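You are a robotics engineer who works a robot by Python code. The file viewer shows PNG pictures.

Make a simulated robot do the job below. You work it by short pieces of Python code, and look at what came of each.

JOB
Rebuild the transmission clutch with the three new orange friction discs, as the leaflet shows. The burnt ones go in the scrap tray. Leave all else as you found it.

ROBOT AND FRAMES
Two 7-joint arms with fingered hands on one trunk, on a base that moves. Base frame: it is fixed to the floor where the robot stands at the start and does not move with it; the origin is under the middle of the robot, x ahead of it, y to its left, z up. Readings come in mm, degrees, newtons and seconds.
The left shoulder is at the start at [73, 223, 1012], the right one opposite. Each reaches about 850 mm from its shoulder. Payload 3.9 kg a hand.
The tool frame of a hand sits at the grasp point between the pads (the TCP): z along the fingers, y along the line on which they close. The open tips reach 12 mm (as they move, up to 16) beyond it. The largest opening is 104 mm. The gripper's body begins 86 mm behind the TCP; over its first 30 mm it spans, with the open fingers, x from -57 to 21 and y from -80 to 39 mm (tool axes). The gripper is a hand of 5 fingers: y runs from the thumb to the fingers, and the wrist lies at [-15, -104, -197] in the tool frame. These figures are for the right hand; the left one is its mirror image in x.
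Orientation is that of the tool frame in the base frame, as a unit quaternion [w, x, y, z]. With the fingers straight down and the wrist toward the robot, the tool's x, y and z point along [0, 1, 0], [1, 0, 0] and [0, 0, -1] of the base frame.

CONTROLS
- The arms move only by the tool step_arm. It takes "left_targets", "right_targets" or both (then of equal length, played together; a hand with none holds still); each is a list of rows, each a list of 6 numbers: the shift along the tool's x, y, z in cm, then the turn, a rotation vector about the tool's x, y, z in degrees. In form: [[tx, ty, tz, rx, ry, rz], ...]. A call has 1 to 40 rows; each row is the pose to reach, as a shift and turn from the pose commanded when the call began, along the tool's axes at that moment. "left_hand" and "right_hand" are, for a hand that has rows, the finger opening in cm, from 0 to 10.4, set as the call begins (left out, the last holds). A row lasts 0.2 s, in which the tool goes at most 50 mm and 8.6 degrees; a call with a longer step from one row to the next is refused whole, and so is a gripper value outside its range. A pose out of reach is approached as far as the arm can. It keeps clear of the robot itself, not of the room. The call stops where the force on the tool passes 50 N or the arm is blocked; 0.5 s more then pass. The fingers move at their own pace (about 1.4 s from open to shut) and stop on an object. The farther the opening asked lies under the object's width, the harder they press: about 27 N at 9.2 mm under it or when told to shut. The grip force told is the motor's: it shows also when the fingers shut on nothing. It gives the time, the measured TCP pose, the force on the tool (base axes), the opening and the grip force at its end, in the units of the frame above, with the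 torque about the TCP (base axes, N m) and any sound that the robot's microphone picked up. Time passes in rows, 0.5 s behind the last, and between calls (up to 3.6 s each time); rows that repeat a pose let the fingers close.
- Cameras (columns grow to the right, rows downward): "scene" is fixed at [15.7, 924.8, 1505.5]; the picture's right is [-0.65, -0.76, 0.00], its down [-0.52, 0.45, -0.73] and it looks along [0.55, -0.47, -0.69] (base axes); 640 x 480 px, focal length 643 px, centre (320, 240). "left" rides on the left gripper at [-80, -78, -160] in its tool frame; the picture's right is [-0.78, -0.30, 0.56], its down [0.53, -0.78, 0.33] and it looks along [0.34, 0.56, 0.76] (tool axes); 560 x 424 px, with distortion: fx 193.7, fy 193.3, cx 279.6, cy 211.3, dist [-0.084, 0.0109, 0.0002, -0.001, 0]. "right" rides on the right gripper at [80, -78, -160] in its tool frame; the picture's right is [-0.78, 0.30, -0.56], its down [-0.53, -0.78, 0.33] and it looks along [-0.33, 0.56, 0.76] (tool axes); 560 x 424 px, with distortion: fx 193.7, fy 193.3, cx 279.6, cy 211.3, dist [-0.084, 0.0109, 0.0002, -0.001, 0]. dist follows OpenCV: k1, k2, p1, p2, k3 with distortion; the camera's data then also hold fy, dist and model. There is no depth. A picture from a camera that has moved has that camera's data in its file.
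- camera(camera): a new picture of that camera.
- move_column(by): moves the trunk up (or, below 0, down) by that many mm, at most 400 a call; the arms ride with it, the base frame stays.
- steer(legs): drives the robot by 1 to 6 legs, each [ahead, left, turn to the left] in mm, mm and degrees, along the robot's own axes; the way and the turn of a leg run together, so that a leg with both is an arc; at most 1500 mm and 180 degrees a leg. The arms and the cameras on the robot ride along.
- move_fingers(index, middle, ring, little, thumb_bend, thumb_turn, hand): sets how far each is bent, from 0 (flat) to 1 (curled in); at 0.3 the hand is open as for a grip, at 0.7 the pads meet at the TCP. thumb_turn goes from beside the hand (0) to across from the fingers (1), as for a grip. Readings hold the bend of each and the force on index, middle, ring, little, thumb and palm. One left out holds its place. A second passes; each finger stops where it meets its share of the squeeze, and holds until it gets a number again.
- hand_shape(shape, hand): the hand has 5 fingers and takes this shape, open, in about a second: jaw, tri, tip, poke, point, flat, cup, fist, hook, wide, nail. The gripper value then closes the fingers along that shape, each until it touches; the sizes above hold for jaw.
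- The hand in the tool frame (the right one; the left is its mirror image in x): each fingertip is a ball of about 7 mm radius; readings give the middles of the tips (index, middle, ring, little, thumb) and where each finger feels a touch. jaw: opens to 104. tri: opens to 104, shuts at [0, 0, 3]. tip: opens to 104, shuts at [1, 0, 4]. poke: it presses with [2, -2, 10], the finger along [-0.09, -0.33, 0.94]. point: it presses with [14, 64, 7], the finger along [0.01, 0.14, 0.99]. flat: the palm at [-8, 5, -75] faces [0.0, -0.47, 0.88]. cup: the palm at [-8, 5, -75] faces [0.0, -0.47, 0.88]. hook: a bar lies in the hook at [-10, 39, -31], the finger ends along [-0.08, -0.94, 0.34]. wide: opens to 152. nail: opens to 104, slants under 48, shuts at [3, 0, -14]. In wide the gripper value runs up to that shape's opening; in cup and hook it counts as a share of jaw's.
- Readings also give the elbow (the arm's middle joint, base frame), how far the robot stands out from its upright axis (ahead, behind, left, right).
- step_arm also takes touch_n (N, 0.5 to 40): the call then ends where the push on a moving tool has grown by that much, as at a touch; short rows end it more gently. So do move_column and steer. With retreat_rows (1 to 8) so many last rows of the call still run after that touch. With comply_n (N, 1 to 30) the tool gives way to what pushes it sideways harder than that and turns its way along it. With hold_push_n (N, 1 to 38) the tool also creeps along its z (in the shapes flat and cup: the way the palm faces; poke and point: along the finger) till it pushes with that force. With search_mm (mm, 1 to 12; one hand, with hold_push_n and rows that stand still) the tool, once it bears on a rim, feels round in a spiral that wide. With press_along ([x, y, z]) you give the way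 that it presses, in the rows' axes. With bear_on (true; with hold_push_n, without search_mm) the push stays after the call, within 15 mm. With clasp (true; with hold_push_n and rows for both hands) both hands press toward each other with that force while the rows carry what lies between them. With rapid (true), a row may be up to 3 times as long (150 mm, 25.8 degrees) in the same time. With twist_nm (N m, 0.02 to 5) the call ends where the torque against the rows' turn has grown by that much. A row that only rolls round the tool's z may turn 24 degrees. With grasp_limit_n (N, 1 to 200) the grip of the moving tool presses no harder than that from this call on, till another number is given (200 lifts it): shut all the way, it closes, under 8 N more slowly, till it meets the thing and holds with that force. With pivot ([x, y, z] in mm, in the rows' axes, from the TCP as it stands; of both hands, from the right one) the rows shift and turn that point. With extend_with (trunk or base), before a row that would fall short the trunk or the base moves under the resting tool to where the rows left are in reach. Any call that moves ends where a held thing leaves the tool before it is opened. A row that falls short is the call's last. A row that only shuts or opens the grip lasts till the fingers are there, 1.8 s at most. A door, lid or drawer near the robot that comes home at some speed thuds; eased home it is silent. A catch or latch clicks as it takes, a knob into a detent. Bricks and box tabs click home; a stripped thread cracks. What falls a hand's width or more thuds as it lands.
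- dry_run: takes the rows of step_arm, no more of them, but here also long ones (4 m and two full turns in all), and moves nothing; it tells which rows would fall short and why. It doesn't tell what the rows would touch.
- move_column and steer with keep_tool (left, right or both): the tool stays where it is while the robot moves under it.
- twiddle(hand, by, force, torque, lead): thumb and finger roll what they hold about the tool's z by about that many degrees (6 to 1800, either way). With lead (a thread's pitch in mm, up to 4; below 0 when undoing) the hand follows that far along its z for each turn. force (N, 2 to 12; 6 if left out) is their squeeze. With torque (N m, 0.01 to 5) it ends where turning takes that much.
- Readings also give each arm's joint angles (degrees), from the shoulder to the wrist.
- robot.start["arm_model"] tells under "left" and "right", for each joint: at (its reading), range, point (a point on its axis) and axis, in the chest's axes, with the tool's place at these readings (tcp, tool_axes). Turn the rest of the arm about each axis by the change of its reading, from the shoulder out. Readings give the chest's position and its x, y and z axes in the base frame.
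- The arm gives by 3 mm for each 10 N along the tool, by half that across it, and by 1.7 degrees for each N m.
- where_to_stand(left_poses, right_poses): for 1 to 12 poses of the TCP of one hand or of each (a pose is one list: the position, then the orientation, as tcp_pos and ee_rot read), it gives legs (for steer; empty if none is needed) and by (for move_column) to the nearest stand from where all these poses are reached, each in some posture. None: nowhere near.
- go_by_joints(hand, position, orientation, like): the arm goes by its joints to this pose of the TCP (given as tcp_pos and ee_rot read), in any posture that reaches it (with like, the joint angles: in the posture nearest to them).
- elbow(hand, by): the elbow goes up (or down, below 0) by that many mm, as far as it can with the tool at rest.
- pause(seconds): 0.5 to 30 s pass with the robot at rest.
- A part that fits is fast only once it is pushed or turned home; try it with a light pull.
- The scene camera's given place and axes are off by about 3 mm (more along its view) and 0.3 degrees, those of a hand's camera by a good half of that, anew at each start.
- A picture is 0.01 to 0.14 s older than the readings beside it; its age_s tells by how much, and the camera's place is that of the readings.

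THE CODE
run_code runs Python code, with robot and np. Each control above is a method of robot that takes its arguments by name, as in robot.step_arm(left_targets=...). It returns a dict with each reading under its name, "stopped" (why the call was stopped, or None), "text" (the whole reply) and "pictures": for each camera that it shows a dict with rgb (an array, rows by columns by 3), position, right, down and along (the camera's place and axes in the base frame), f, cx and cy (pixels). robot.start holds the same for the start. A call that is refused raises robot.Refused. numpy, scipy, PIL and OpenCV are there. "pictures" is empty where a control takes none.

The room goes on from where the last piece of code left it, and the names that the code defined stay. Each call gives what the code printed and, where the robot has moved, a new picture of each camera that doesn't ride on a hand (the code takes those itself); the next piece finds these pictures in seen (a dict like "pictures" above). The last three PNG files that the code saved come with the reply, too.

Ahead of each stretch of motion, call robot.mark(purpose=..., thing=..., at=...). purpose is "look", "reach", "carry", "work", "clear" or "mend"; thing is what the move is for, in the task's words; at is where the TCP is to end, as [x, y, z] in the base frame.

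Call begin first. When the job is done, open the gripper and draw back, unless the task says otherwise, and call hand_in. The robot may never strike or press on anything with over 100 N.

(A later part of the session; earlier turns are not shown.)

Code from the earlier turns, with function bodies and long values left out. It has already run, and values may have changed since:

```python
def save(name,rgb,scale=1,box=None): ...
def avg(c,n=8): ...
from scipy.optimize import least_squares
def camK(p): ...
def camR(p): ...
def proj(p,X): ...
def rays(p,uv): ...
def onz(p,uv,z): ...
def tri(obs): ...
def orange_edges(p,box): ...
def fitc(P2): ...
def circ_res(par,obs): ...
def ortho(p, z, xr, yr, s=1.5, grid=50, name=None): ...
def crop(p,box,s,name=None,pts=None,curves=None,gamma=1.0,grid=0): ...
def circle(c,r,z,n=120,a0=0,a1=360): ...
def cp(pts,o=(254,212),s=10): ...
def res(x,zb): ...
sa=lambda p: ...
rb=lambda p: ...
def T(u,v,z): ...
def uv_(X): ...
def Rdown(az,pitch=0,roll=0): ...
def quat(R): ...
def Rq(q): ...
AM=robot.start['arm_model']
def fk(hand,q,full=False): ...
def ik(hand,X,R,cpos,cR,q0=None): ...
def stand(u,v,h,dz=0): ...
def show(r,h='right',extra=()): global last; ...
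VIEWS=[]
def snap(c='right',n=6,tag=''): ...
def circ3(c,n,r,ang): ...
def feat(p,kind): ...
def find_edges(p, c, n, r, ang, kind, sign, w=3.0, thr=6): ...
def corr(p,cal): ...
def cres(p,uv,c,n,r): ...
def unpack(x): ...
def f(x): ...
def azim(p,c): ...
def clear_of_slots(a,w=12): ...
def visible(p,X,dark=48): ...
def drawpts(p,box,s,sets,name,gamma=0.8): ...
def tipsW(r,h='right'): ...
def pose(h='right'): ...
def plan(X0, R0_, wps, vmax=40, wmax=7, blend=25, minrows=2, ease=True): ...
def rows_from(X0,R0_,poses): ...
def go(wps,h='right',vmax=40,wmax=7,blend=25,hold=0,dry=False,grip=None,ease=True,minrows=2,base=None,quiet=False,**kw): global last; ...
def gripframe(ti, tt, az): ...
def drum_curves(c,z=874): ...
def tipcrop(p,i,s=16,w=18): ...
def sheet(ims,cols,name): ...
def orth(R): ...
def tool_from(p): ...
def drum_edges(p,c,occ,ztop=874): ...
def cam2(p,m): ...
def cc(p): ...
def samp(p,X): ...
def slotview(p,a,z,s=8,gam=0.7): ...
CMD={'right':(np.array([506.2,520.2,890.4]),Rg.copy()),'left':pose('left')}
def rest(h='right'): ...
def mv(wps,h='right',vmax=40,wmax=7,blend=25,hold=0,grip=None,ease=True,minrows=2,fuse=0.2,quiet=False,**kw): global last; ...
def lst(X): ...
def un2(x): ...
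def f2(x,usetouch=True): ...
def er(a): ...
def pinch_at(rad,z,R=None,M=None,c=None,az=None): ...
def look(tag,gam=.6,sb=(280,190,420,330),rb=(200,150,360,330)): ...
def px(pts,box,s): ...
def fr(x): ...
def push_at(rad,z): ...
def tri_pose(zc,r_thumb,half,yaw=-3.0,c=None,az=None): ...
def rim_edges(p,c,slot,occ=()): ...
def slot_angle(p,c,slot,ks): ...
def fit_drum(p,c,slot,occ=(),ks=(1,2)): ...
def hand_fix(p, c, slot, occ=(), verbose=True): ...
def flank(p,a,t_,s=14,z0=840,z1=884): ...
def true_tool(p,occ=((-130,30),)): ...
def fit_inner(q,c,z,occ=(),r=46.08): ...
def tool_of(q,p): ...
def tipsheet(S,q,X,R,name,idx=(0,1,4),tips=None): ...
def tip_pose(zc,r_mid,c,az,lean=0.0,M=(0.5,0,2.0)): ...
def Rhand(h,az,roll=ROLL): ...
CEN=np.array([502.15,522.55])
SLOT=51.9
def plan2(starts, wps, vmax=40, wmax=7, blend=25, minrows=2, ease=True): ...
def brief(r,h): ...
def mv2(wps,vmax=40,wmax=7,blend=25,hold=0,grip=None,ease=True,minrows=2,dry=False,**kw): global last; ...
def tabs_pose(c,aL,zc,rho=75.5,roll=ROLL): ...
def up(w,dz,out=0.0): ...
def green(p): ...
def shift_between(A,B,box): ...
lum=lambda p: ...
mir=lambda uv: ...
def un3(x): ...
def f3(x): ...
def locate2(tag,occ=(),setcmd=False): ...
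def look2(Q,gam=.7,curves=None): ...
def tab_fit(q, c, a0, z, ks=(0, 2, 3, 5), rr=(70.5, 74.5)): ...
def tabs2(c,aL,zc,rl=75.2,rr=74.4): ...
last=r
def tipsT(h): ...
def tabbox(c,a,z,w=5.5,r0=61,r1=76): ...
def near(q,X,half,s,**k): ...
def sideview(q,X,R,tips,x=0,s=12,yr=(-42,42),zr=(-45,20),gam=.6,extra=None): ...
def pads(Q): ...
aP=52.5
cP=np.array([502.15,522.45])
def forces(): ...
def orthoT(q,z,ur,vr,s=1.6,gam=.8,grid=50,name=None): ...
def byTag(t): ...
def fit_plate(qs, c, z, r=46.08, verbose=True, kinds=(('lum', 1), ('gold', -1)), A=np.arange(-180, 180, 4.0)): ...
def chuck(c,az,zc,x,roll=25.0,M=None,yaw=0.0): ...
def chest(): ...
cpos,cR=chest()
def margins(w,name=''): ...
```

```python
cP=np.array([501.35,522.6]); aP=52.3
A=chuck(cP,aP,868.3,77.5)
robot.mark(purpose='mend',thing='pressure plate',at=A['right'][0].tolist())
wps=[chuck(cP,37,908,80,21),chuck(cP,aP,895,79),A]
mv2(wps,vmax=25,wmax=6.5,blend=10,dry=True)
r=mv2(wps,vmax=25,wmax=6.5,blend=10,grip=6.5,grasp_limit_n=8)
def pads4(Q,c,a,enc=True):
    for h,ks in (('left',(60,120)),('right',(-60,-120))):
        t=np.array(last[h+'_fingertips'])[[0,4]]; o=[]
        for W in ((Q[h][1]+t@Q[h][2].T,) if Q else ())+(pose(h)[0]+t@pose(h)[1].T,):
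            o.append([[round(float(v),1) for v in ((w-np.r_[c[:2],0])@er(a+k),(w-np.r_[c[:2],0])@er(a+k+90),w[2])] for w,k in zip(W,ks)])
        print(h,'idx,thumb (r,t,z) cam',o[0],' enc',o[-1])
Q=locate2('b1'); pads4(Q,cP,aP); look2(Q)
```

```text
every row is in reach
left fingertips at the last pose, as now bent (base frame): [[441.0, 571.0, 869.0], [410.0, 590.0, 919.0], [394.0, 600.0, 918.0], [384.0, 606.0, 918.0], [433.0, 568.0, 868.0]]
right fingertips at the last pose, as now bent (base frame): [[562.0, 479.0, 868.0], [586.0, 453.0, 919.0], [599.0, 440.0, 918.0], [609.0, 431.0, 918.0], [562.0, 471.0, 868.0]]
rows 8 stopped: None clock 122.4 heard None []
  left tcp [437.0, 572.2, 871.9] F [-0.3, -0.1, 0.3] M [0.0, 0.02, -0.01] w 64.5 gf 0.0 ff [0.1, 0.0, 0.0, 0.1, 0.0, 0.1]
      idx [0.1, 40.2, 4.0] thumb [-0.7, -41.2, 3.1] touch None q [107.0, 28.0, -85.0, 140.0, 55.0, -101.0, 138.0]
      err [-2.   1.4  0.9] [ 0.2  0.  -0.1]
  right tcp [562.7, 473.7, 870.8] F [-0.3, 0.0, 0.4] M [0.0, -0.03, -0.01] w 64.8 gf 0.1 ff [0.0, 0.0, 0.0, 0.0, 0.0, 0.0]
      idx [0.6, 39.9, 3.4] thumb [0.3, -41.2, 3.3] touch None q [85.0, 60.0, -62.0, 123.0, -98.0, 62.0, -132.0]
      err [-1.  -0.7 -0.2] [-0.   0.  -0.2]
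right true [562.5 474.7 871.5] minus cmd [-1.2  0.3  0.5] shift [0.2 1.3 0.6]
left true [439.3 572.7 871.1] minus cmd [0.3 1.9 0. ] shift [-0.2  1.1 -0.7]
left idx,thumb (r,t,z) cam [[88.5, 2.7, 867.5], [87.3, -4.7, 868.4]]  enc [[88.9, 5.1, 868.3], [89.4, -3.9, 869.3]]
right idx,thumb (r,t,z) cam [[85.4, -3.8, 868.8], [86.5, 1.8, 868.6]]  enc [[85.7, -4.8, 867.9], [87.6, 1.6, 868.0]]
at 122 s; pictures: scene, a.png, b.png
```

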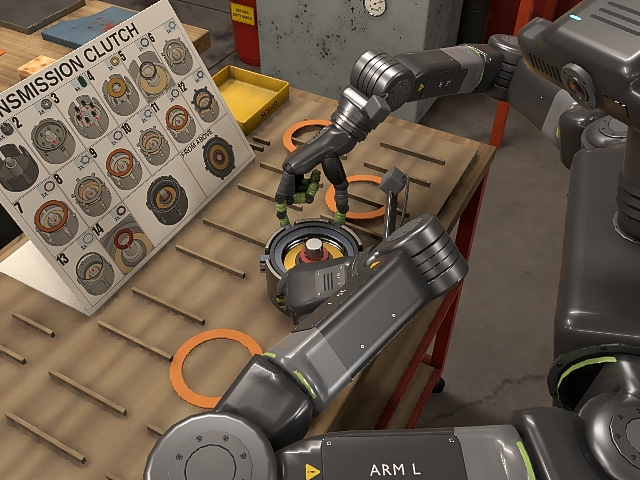

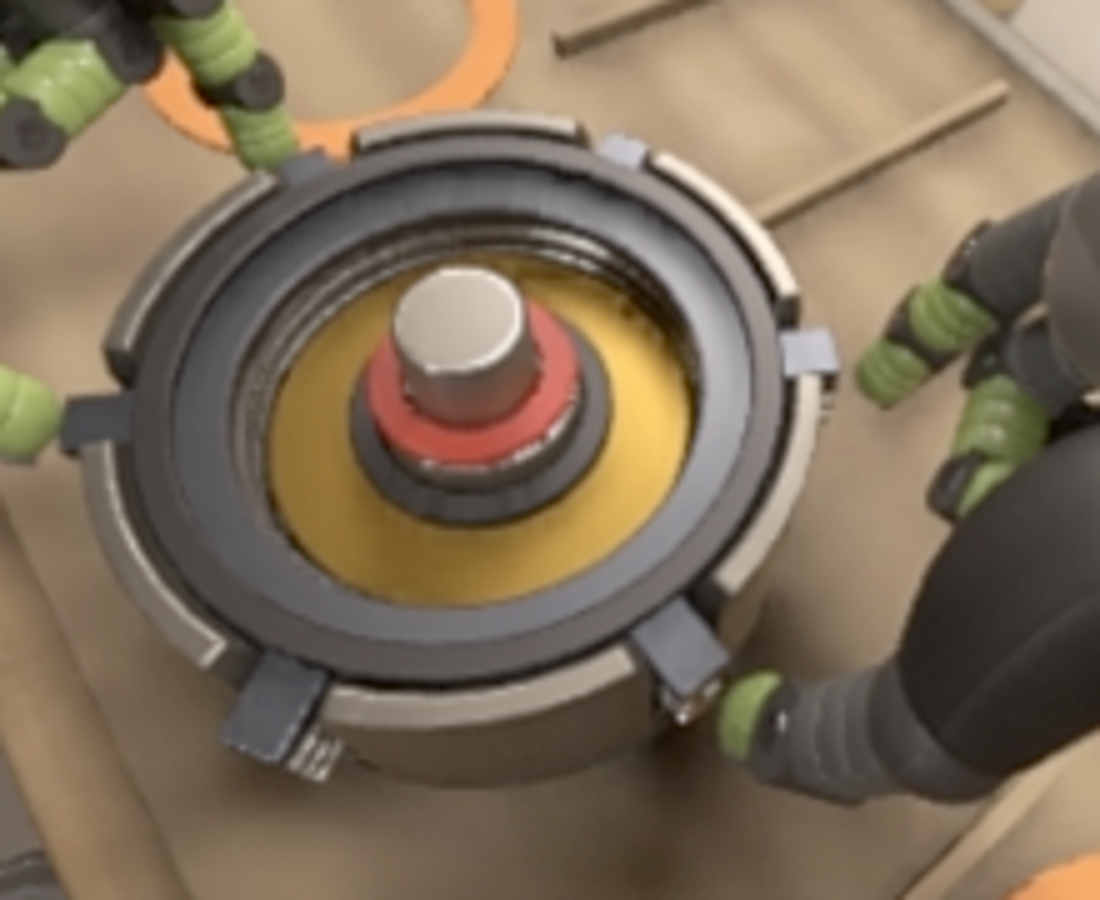

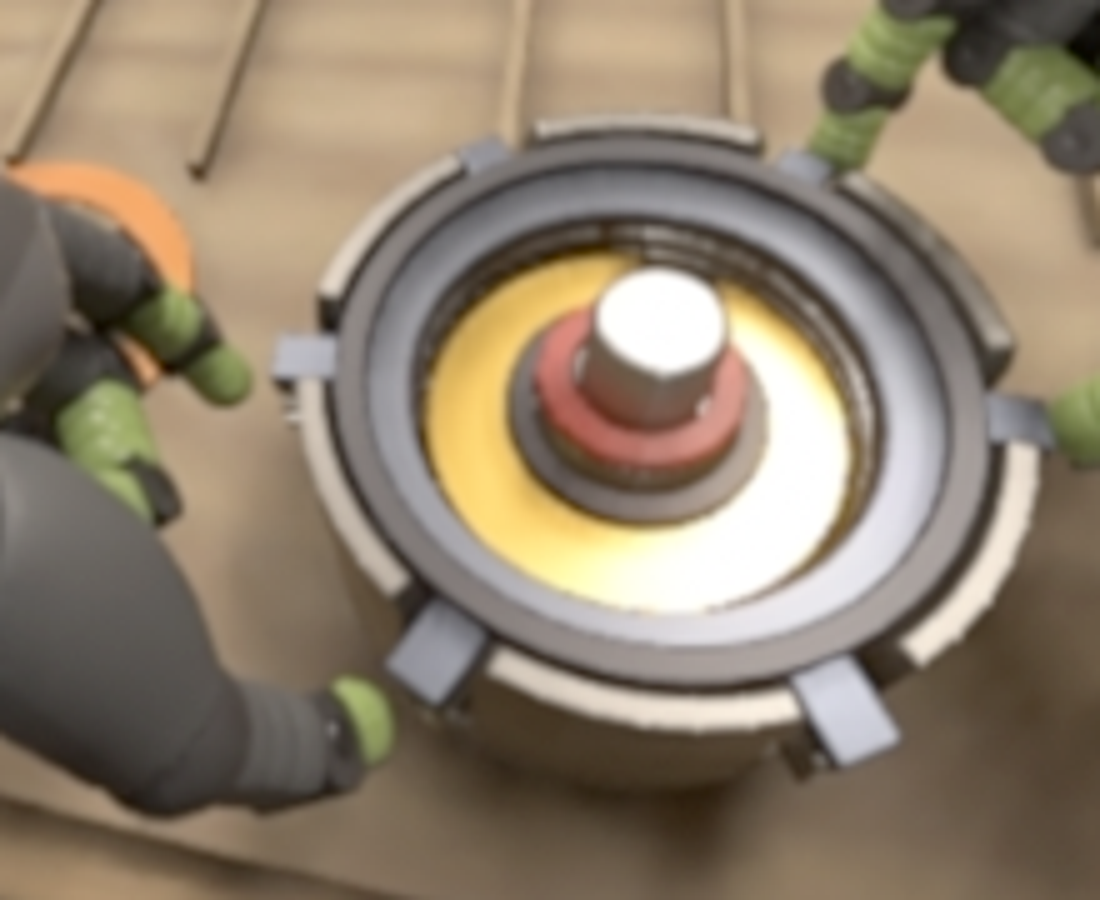

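```python
def chuck2(c,az,zc,xl,xr,roll=25.0,dzl=0,dzr=0):
    return {'left':chuck(c,az,zc+dzl,xl,roll)['left'],'right':chuck(c,az,zc+dzr,xr,roll)['right']}
def forces(az=None):
    d=CMD['left'][0]-CMD['right'][0]; d[2]=0; d/=np.linalg.norm(d); t=np.array([d[1],-d[0],0]); s=''
    for h,sg in (('left',1),('right',-1)):
        F=np.array(last[h+'_contact_force']); Fm=np.array(last.get(h+'_mean force',F)); ff=last[h+'_finger forces']
        s+='%s out %.1f fwd %.1f up %.1f (mean %.1f %.1f %.1f) idx %.1f th %.1f | '%(h,sg*F@d,F@t,F[2],sg*Fm@d,Fm@t,Fm[2],ff[0],ff[4])
    print(s)
G=chuck2(cP,aP,868.2,65.6,66.6)
robot.mark(purpose='reach',thing='pressure plate',at=G['right'][0].tolist())
r=mv2([G],vmax=5,minrows=3,hold=0)
forces()
Q=locate2('b2'); pads4(Q,cP,aP); look2(Q); x=fit_plate([Q['right'][0],Q['left'][0]],cP,875)
```

```text
rows 4 stopped: None clock 123.7 heard None []
  left tcp [445.9, 566.1, 870.4] F [-1.8, 3.5, 0.8] M [0.05, -0.03, 0.06] w 64.9 gf 0.0 ff [3.0, 0.0, 0.1, 0.0, 0.5, 0.1]
      idx [0.0, 40.0, 3.6] thumb [1.8, -40.2, 3.2] touch [[-2.5, 37.6, 7.0], None, None, None, [-2.1, -39.9, 3.8]] q [107.0, 26.0, -86.0, 138.0, 54.0, -102.0, 138.0]
      err [-2.5  2.6 -0.5] [ 0.2  0.  -0. ]
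  right tcp [555.8, 478.9, 871.9] F [2.6, -2.0, 1.8] M [0.06, -0.04, -0.04] w 67.7 gf 1.1 ff [2.1, 0.0, 0.0, 0.1, 0.5, 0.0]
      idx [-0.6, 40.0, 4.0] thumb [-0.8, -40.5, 2.6] touch [[1.6, 38.2, 7.9], None, None, None, [2.6, -38.7, 5.0]] q [86.0, 59.0, -62.0, 124.0, -99.0, 63.0, -130.0]
      err [ 0.8 -2.2  1. ] [-0.2 -0.3 -0.4]
left out 3.6 fwd 1.7 up 0.8 (mean 3.6 1.7 0.8) idx 3.0 th 0.5 | right out 3.3 fwd 0.0 up 1.8 (mean 3.3 0.0 1.8) idx 2.1 th 0.5 | 
right true [556.2 480.3 872.1] minus cmd [ 1.2 -0.8  1.2] shift [0.1 1.2 0.1]
left true [447.6 566.6 870.6] minus cmd [-0.9  3.1 -0.3] shift [-0.   0.2  0.2]
left idx,thumb (r,t,z) cam [[79.8, -2.4, 867.6], [79.6, -1.8, 866.8]]  enc [[80.0, -0.6, 867.3], [81.1, -1.0, 866.6]]
right idx,thumb (r,t,z) cam [[79.4, 0.5, 868.3], [79.6, -0.7, 869.4]]  enc [[79.1, -1.0, 868.0], [80.8, -1.6, 869.2]]
plate [501.29 522.38 873.88] d(u,v) from drum [-0.9  0.2] slope deg (far side, left side) [0.5 0. ] mad 0.31 [73, 72]
at 124 s; pictures: scene, a.png, b.png
```

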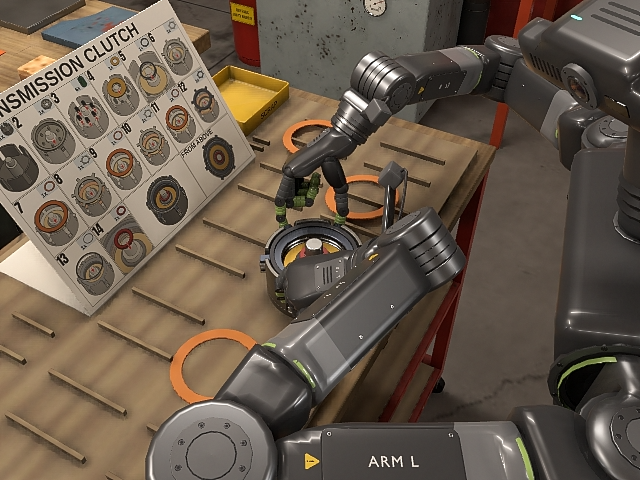

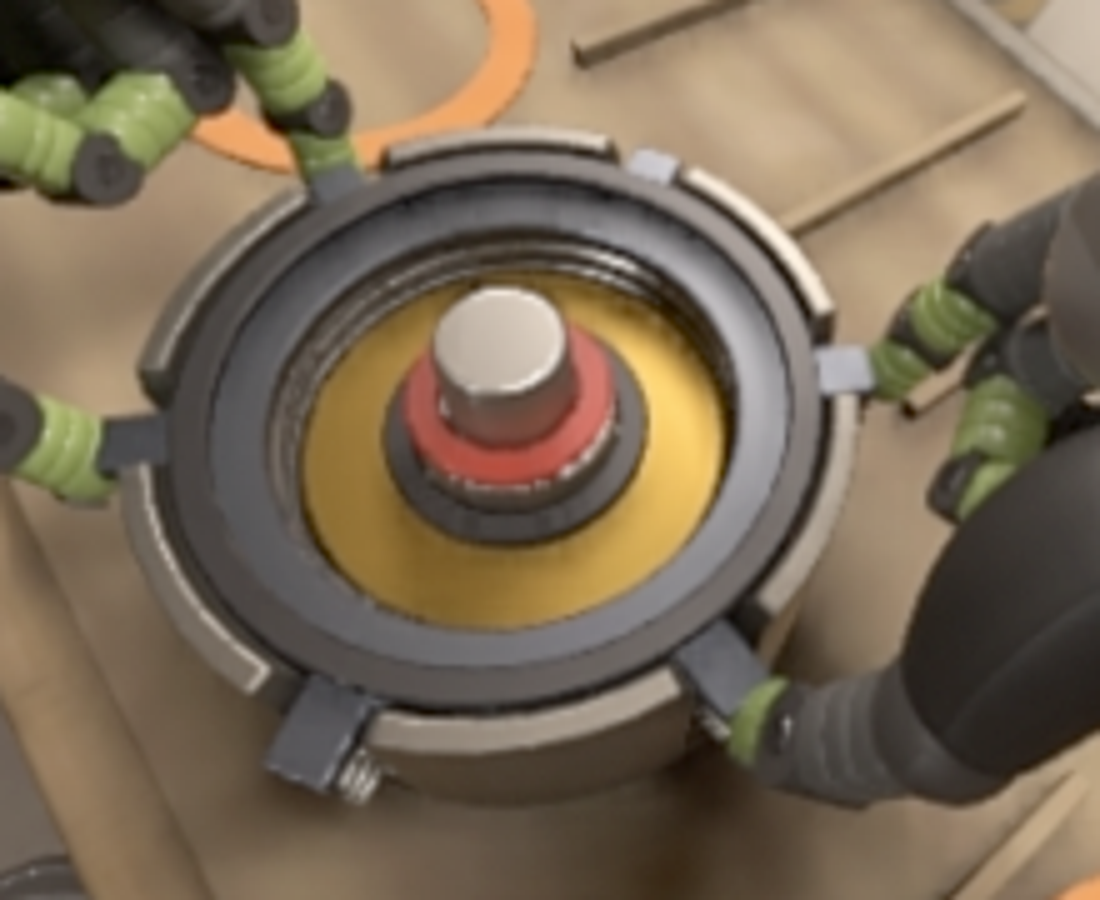

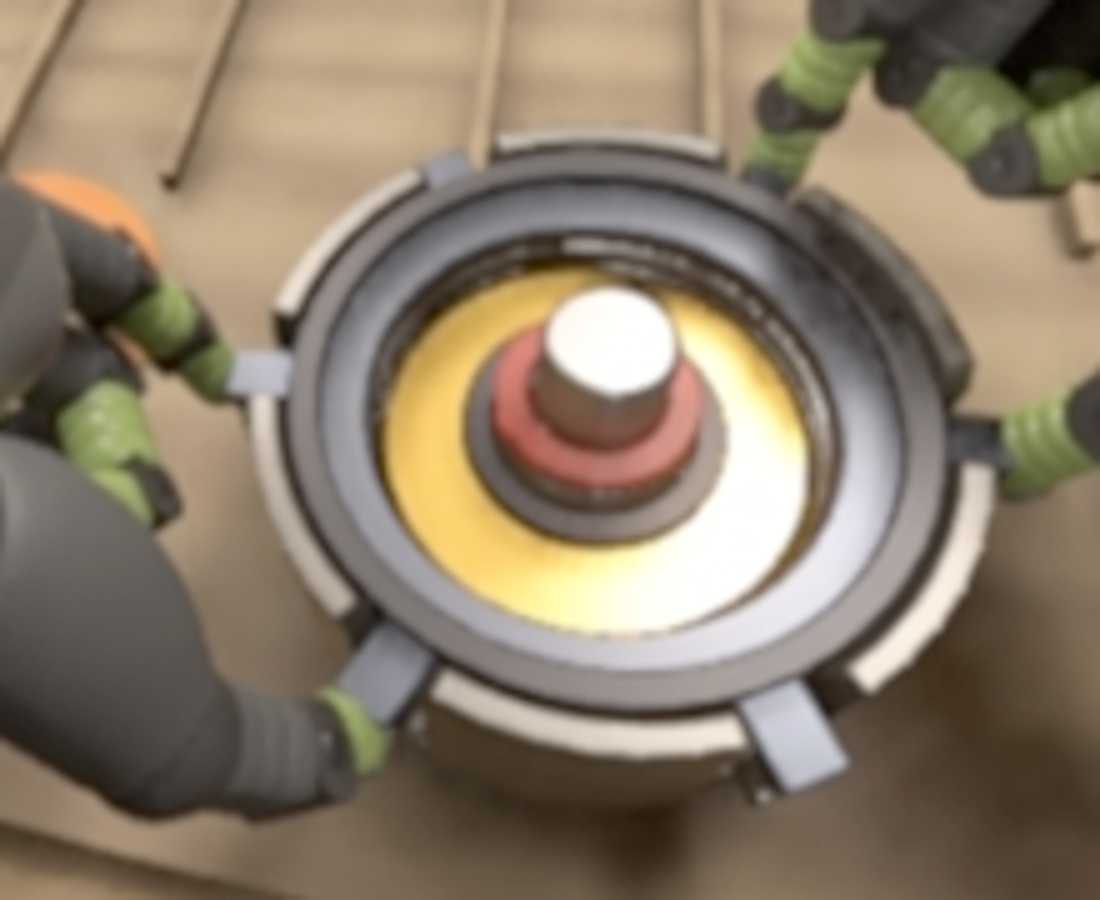

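```python
def chuck2(c,az,zc,xl,xr,roll=25.0,dzl=0,dzr=0,yaw=0.0):
    return {'left':chuck(c,az,zc+dzl,xl,roll,yaw=yaw)['left'],'right':chuck(c,az,zc+dzr,xr,roll,yaw=yaw)['right']}
G1=chuck2(cP,aP,868.2,62.8,63.8,yaw=2,dzr=-0.6); W=chuck2(cP,aP,877.2,61.5,62.5,yaw=2,dzr=-0.6)
robot.mark(purpose='carry',thing='pressure plate with the snap ring',at=W['right'][0].tolist())
r=mv2([G1,W],vmax=3,blend=1,minrows=3,hold=0)
forces()
Q=locate2('b3'); pads4(Q,cP,aP); look2(Q); x=fit_plate([Q['right'][0],Q['left'][0]],cP,882)
```

```text
rows 6 stopped: None clock 125.6 heard None []
  left tcp [450.1, 562.1, 880.3] F [-1.4, 2.6, -0.9] M [0.01, -0.06, -0.03] w 63.4 gf 0.2 ff [1.0, 0.1, 0.1, 0.0, 1.7, 0.1]
      idx [-0.4, 39.2, 4.2] thumb [1.7, -39.7, 3.3] touch [[-3.3, 40.4, -5.8], None, None, None, [-1.7, -40.3, -7.4]] q [109.0, 24.0, -85.0, 137.0, 57.0, -103.0, 140.0]
      err [-1.6  1.2  0.4] [ 0.2  0.  -0.1]
  right tcp [551.4, 485.4, 880.0] F [1.7, -2.2, 2.8] M [-0.05, 0.0, 0.09] w 63.6 gf 0.7 ff [0.7, 0.0, 0.0, 0.1, 3.5, 0.0]
      idx [-1.0, 39.6, 4.6] thumb [-1.9, -40.6, 2.1] touch [[-2.0, 40.1, 9.7], None, None, None, [-3.2, -41.7, 6.9]] q [87.0, 58.0, -62.0, 125.0, -101.0, 65.0, -126.0]
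      err [-0.4  1.8  0.7] [-0.  -0.4 -0.2]
left out 2.7 fwd 1.2 up -0.9 (mean 2.7 1.2 -0.9) idx 1.0 th 1.7 | right out 2.7 fwd -0.7 up 2.8 (mean 2.7 -0.7 2.8) idx 0.7 th 3.5 | 
right true [551.8 484.4 881.5] minus cmd [-0.   0.8  2.2] shift [-1.2  0.8 -0.3]
left true [451.3 563.3 879.4] minus cmd [-0.4  2.3 -0.5] shift [ 0.6  0.6 -1.1]
left idx,thumb (r,t,z) cam [[75.5, -3.5, 875.9], [73.9, 1.3, 875.6]]  enc [[74.9, -2.0, 876.7], [74.9, 2.7, 876.5]]
right idx,thumb (r,t,z) cam [[75.3, 3.0, 877.1], [74.2, -3.4, 878.5]]  enc [[74.9, 3.9, 875.6], [73.1, -3.3, 877.1]]
plate [502.11 523.85 882.97] d(u,v) from drum [0.5 1.2] slope deg (far side, left side) [-4.4  8.5] mad 0.17 [73, 70]
at 126 s; pictures: scene, a.png, b.png
```

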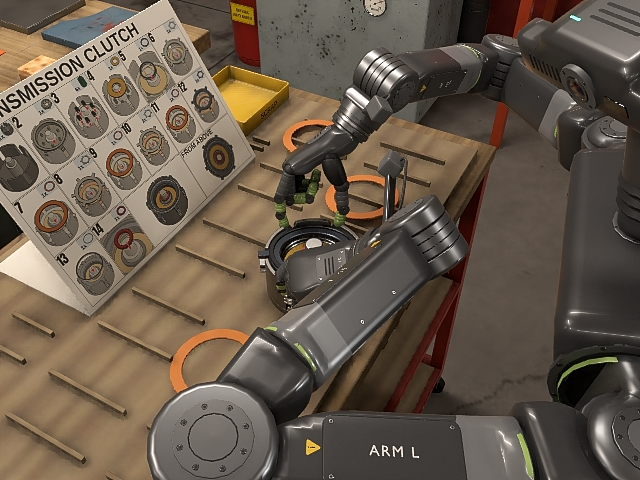

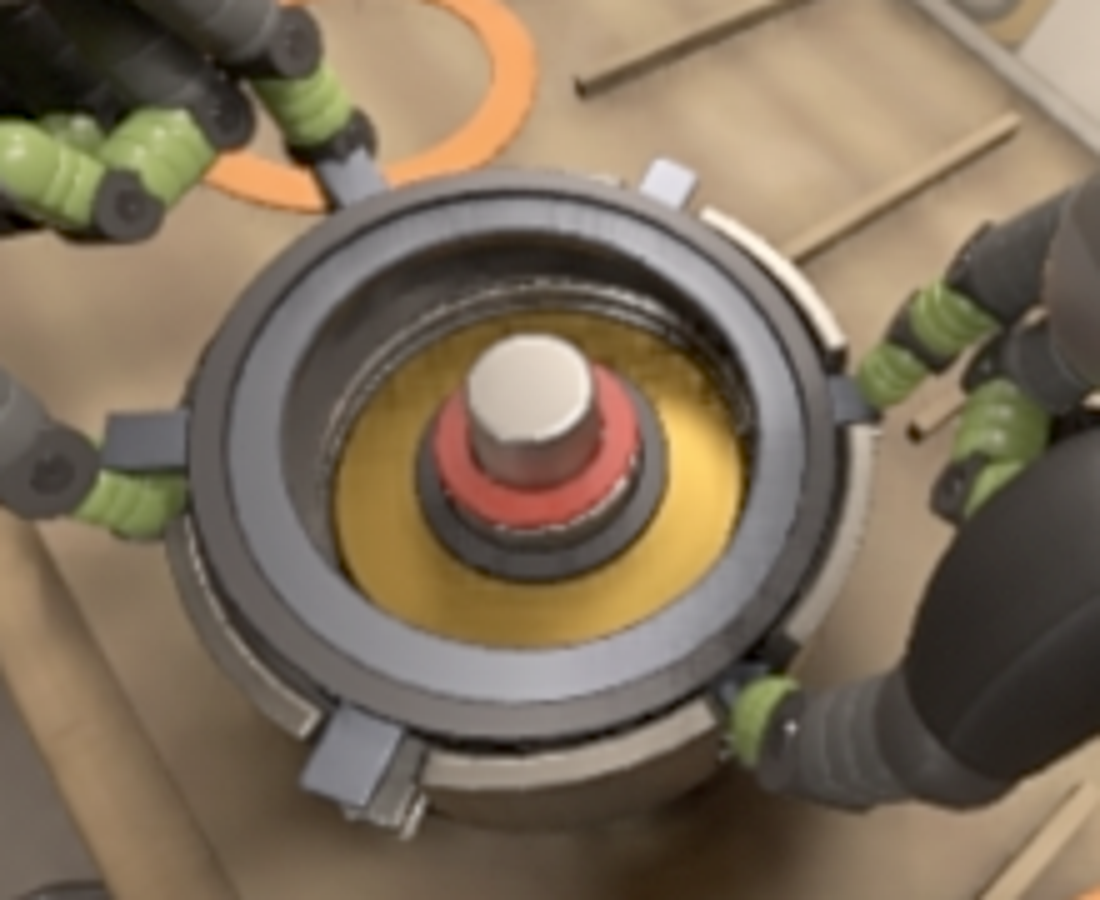

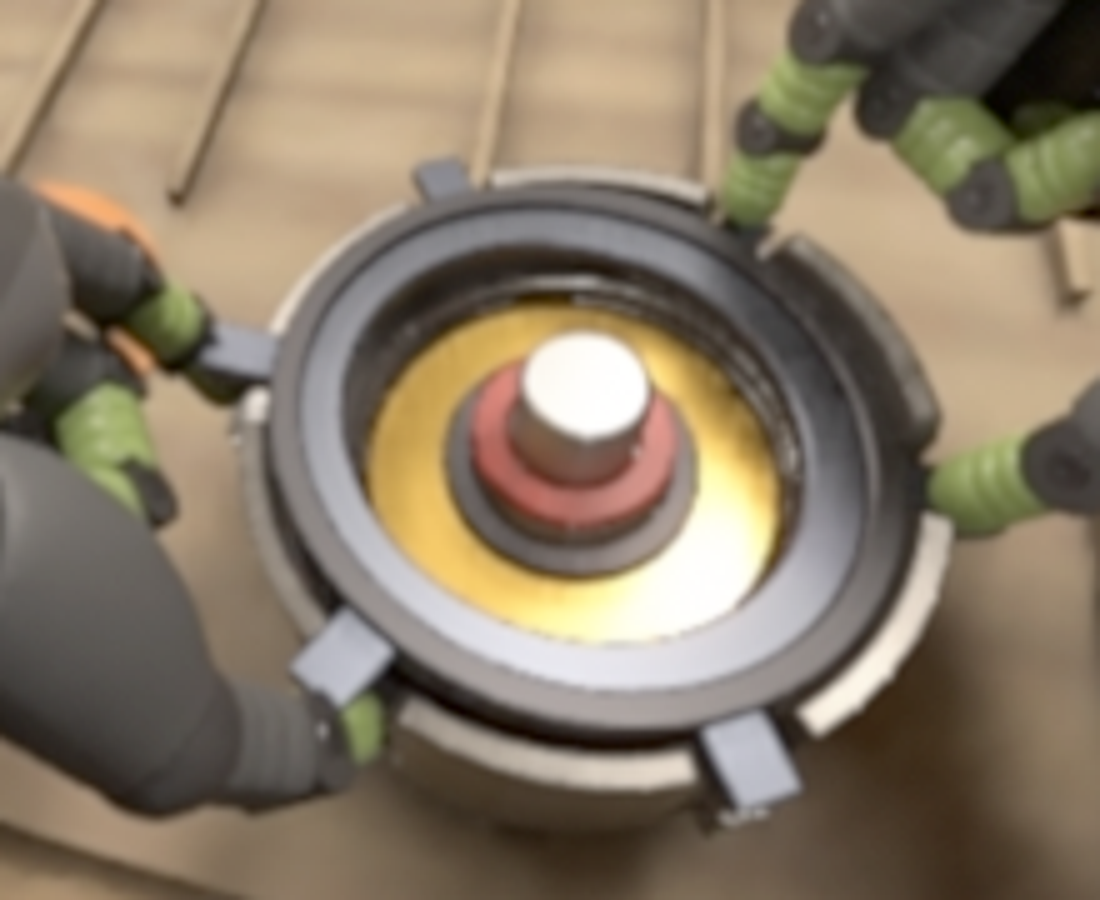

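```python
L=lambda z:chuck(cP,aP,z,61.5,yaw=2)['left']
Rr=lambda z,x:chuck(cP,aP,z,x,yaw=2)['right']
robot.mark(purpose='mend',thing='pressure plate',at=Rr(865.6,78)[0].tolist())
r=mv2([{'left':L(876),'right':Rr(877.5,77)},{'left':L(874.5),'right':Rr(865.4,78.5)}],vmax=10,blend=4,minrows=3)
forces()
Q=locate2('b4'); pads4(Q,cP,aP); look2(Q); x=fit_plate([Q['right'][0],Q['left'][0]],x[:2],882)
```

```text
rows 5 stopped: None clock 127.0 heard None []
  left tcp [450.8, 562.8, 878.0] F [-2.4, 0.6, -1.5] M [0.03, -0.03, 0.0] w 63.8 gf 0.8 ff [0.7, 0.1, 0.0, 0.1, 1.8, 0.0]
      idx [-0.4, 39.2, 4.2] thumb [0.9, -39.4, 2.5] touch [[-3.2, 39.2, -3.2], None, None, None, [-2.0, -40.2, -5.0]] q [108.0, 24.0, -85.0, 137.0, 56.0, -103.0, 140.0]
      err [-0.9  1.9  0.8] [ 0.1 -0.  -0.2]
  right tcp [563.9, 473.7, 868.1] F [-0.4, 0.5, -1.0] M [0.04, 0.0, -0.01] w 62.7 gf 0.1 ff [0.0, 0.1, 0.1, 0.1, 0.1, 0.0]
      idx [0.4, 38.8, 4.0] thumb [0.0, -39.5, 3.4] touch None q [85.0, 61.0, -62.0, 124.0, -100.0, 62.0, -129.0]
      err [-0.5 -0.1 -0. ] [ 0.  -0.3 -0.2]
left out 2.3 fwd -1.0 up -1.5 (mean 2.3 -1.0 -1.5) idx 0.7 th 1.8 | right out -0.6 fwd 0.2 up -1.0 (mean -0.6 0.2 -1.0) idx 0.0 th 0.1 | 
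right true [564.4 473.8 868.4] minus cmd [-0.1 -0.   0.3] shift [-0.7  1.2  0.5]
left true [451.9 563.  877.5] minus cmd [0.2 2.  0.3] shift [ 0.7  0.1 -1.9]
left idx,thumb (r,t,z) cam [[75.0, -4.0, 874.1], [72.8, 1.4, 874.6]]  enc [[75.2, -2.9, 874.4], [73.9, 1.8, 875.3]]
right idx,thumb (r,t,z) cam [[88.0, -6.1, 865.0], [86.1, 4.1, 865.2]]  enc [[87.5, -6.2, 864.8], [86.1, 3.7, 864.9]]
plate [503.28 522.12 880.94] d(u,v) from drum [ 0.9 -0.8] slope deg (far side, left side) [-3.3  5.5] mad 0.21 [72, 72]
at 127 s; pictures: scene, a.png, b.png
```

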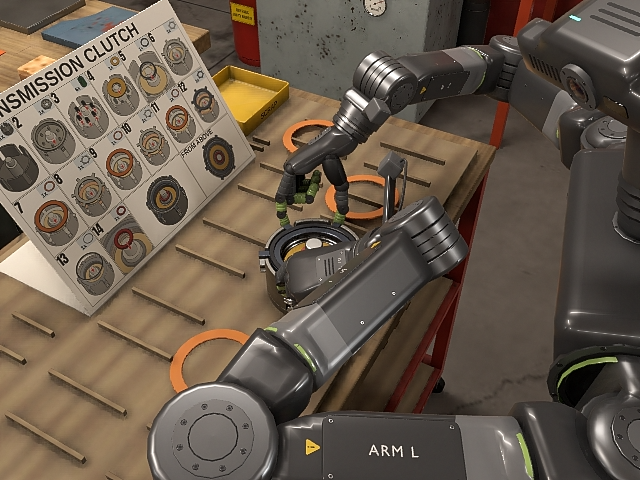

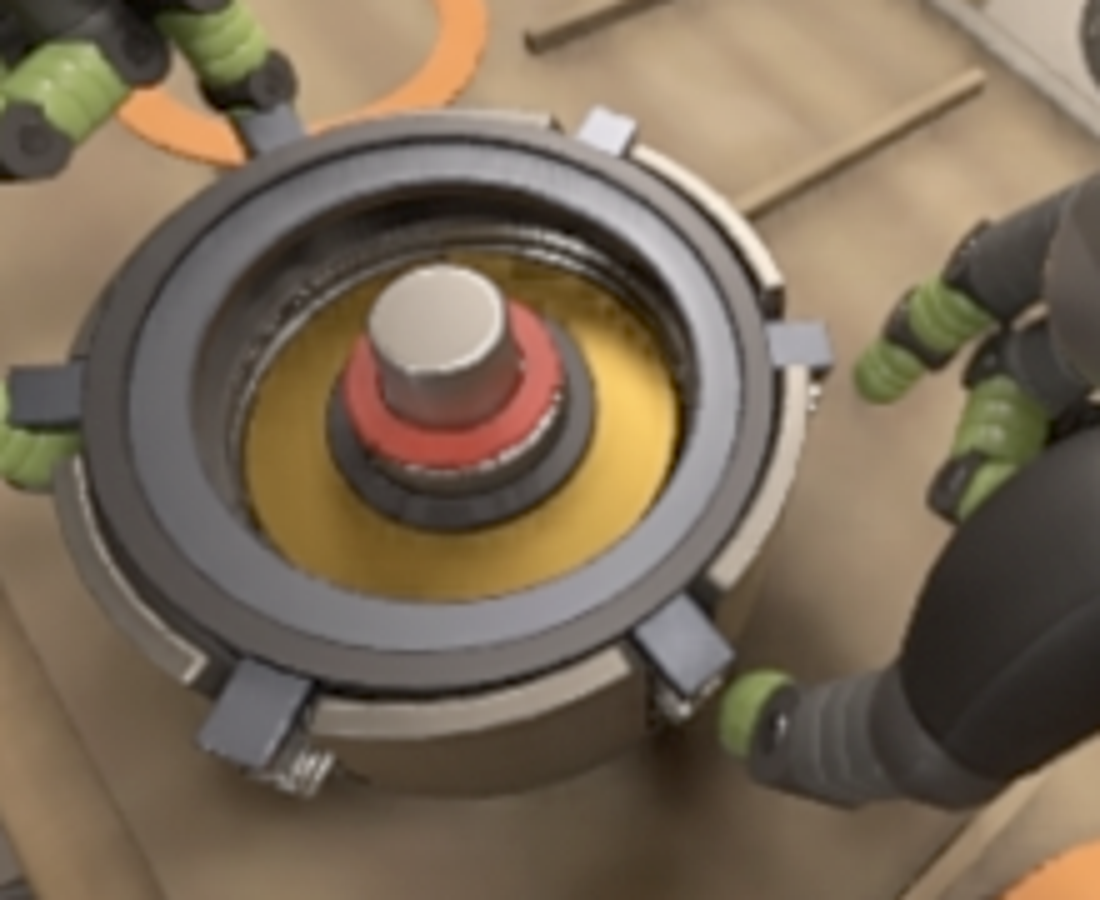

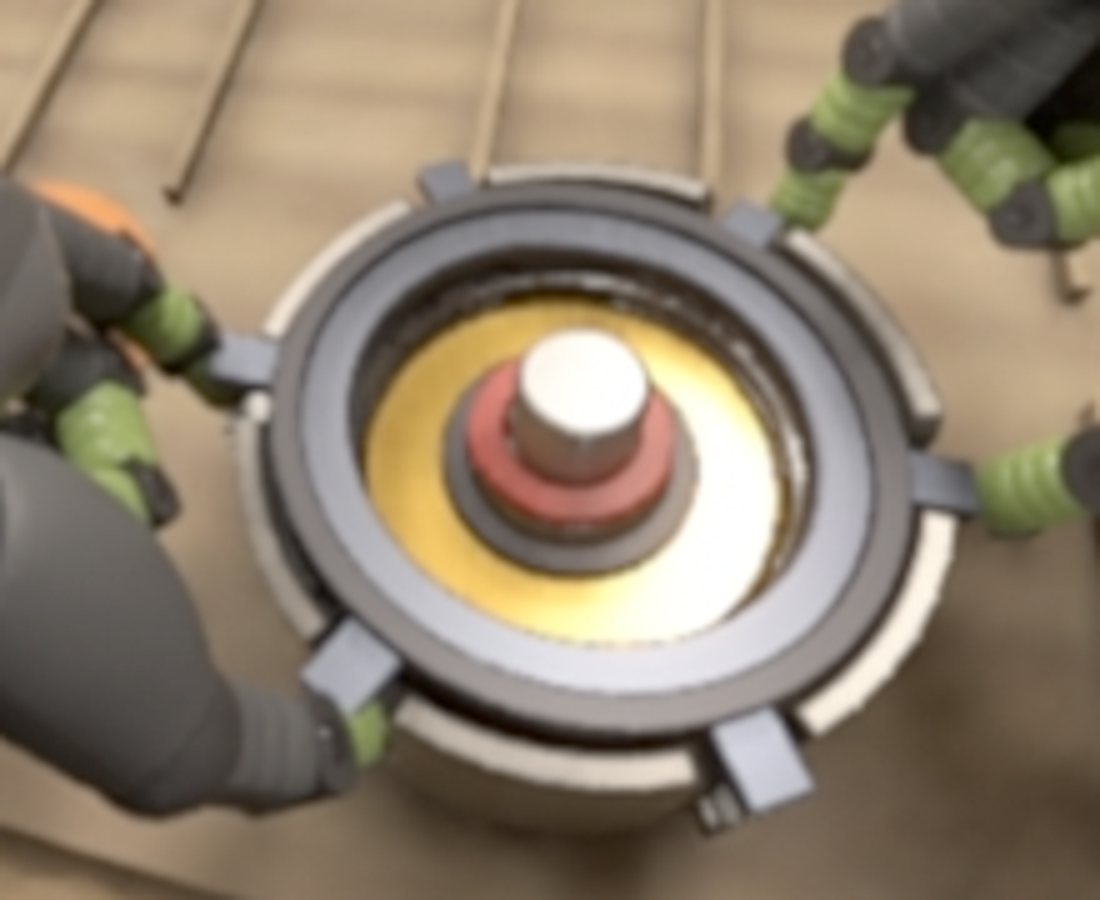

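```python
robot.mark(purpose='reach',thing='pressure plate',at=Rr(875,62.5)[0].tolist())
r=mv2([{'left':L(874.5),'right':Rr(865.5,66)},{'left':L(874.5),'right':Rr(868,63)},{'left':L(875),'right':Rr(875,62.3)}],vmax=3.5,blend=1,minrows=3)
forces()
Q=locate2('b5'); pads4(Q,cP,aP); look2(Q); x=fit_plate([Q['right'][0],Q['left'][0]],x[:2],885)
```

```text
rows 9 stopped: None clock 129.3 heard None []
  left tcp [449.6, 563.5, 876.7] F [-2.4, 2.7, -2.0] M [-0.09, -0.08, 0.01] w 67.8 gf 3.5 ff [2.2, 0.1, 0.0, 0.0, 0.9, 0.1]
      idx [1.1, 40.4, 4.8] thumb [2.1, -39.5, 3.2] touch [[-1.2, 40.1, 1.4], None, None, None, [-2.9, -41.4, -10.9]] q [108.0, 24.0, -85.0, 137.0, 56.0, -103.0, 140.0]
      err [-2.1  2.6 -1. ] [-0.1  0.1  0.1]
  right tcp [555.3, 483.5, 878.7] F [6.5, -1.0, 0.4] M [-0.01, 0.11, 0.16] w 57.4 gf 0.4 ff [0.4, 0.0, 0.1, 0.1, 4.9, 0.1]
      idx [-0.7, 39.2, 4.6] thumb [-4.6, -35.0, 3.4] touch [[0.4, 35.6, 6.6], None, None, None, [-0.7, -38.9, -0.6]] q [86.0, 59.0, -61.0, 125.0, -101.0, 64.0, -126.0]
      err [ 3.7 -0.2  1. ] [ 0.2 -0.7 -0.5]
left out 3.6 fwd 0.7 up -2.0 (mean 3.6 0.7 -2.0) idx 2.2 th 0.9 | right out 5.8 fwd 3.2 up 0.4 (mean 5.8 3.2 0.4) idx 0.4 th 4.9 | 
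right true [555.  484.6 879.3] minus cmd [3.4 0.9 1.6] shift [-0.4  2.   0.7]
left true [452.  564.5 878.3] minus cmd [0.4 3.5 0.6] shift [-0.2  0.9 -1.3]
left idx,thumb (r,t,z) cam [[78.1, -5.0, 873.5], [73.5, -0.2, 874.6]]  enc [[78.1, -2.4, 871.8], [75.7, 1.1, 873.0]]
right idx,thumb (r,t,z) cam [[78.2, 3.3, 875.3], [74.1, 5.5, 873.9]]  enc [[78.7, 2.3, 874.6], [75.2, 5.4, 873.3]]
plate [501.75 524.01 884.07] d(u,v) from drum [0.2 1.5] slope deg (far side, left side) [-9.6  1.3] mad 0.19 [72, 70]
at 130 s; pictures: scene, a.png, b.png
```

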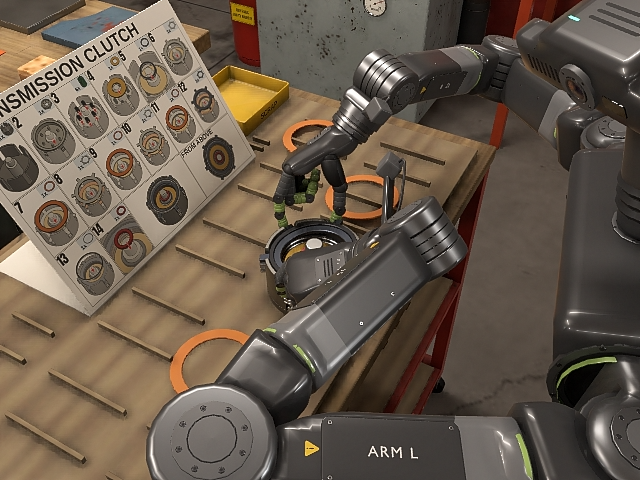

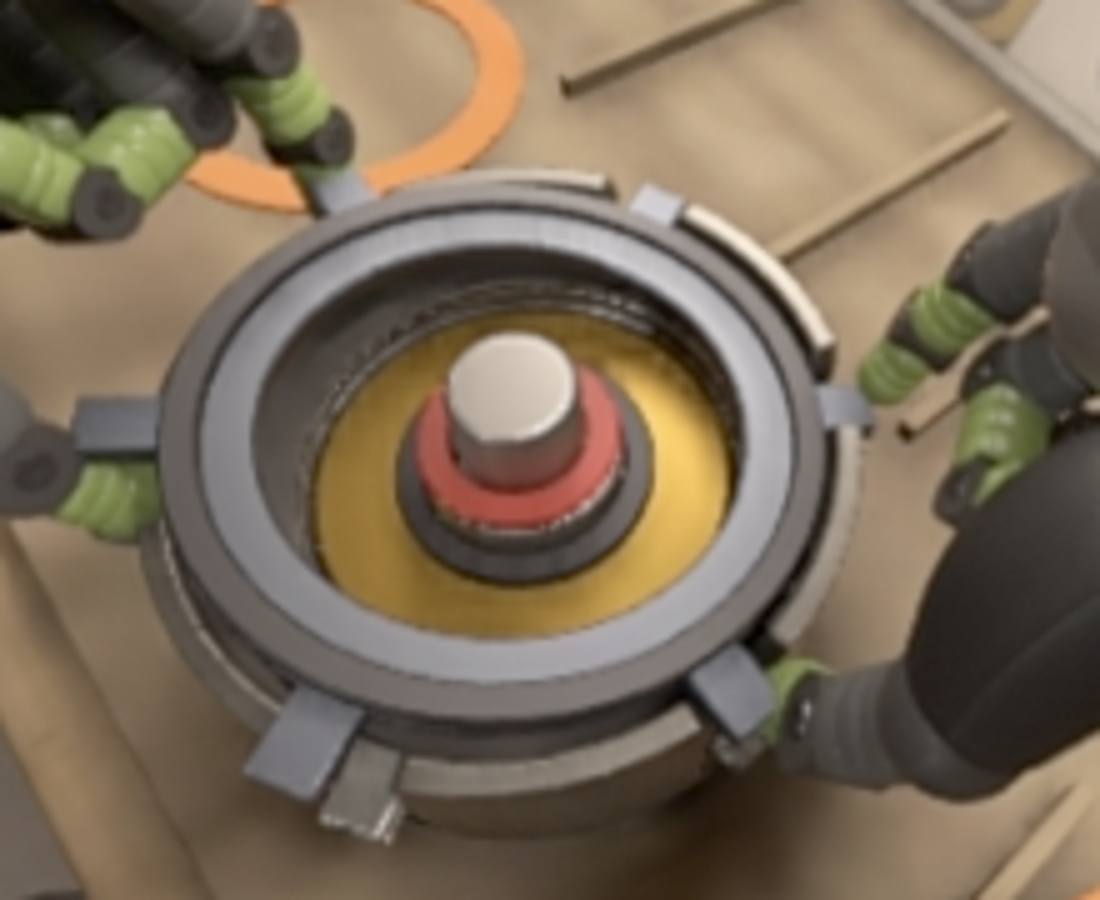

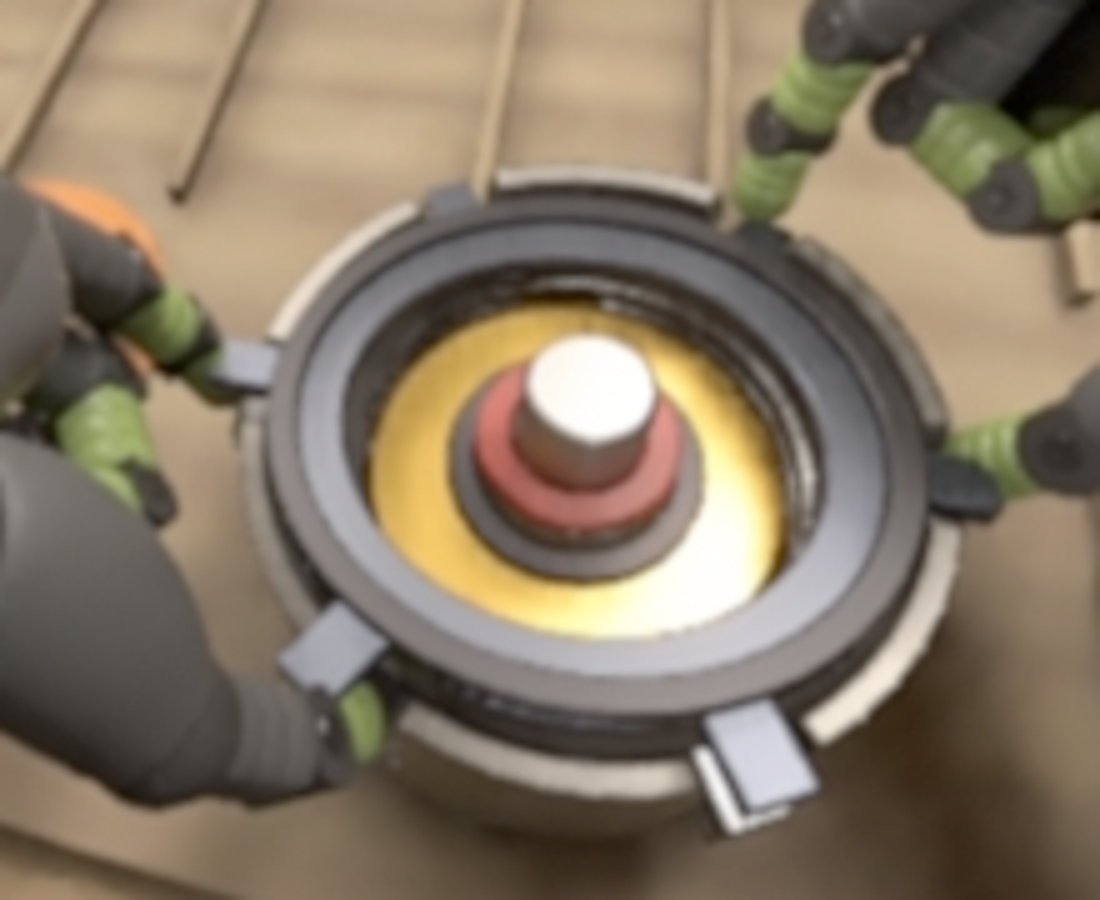

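```python
x5=x.copy()
r=robot.pause(seconds=1.5); last=r
for h in ('left','right'): brief(r,h)
forces()
Q=locate2('b6'); pads4(Q,cP,aP); look2(Q); x=fit_plate([Q['right'][0],Q['left'][0]],x[:2],884)
```

```text
left tcp [449.2, 562.0, 880.4] F [-7.32, 1.42, 2.12] M [0.01, -0.12, 0.07] w 53.2 gf 0.6 ff [4.3, 0.0, 0.0, 0.0, 0.4, 0.0]
      idx [0.3, 29.3, 4.0] thumb [1.8, -38.4, 3.0] touch [[-1.8, 35.9, -1.3], None, None, None, [-0.6, -38.2, -5.4]] q [109.0, 24.0, -85.0, 137.0, 56.0, -104.0, 140.0]
  right tcp [554.3, 482.8, 877.9] F [6.88, -1.75, 2.34] M [-0.05, 0.04, 0.21] w 60.0 gf 1.0 ff [0.0, 0.0, 0.0, 0.0, 2.8, 0.1]
      idx [0.0, 38.8, 4.4] thumb [-5.1, -36.5, 1.8] touch [None, None, None, None, [-1.3, -39.2, 1.3]] q [86.0, 58.0, -61.0, 125.0, -101.0, 64.0, -126.0]
left out 5.8 fwd -4.2 up 1.9 (mean 6.7 -3.4 2.1) idx 4.3 th 0.4 | right out 4.6 fwd 2.8 up 1.5 (mean 6.5 2.8 2.3) idx 0.0 th 2.8 | 
right true [554.4 483.8 880. ] minus cmd [2.8 0.2 2.3] shift [0.  2.3 0.8]
left true [450.8 563.5 880.4] minus cmd [-0.9  2.6  2.7] shift [0.2 1.5 0.5]
left idx,thumb (r,t,z) cam [[71.4, 5.6, 876.9], [73.8, -0.0, 876.5]]  enc [[70.6, 7.7, 876.9], [75.3, 1.7, 876.6]]
right idx,thumb (r,t,z) cam [[77.0, 2.5, 876.4], [76.4, 3.9, 876.0]]  enc [[77.0, 1.5, 874.2], [77.3, 3.4, 873.8]]
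plate [502.52 523.61 881.66] d(u,v) from drum [0.7 0.8] slope deg (far side, left side) [-7.2  3. ] mad 0.25 [73, 71]
at 131 s; pictures: scene, a.png, b.png
```

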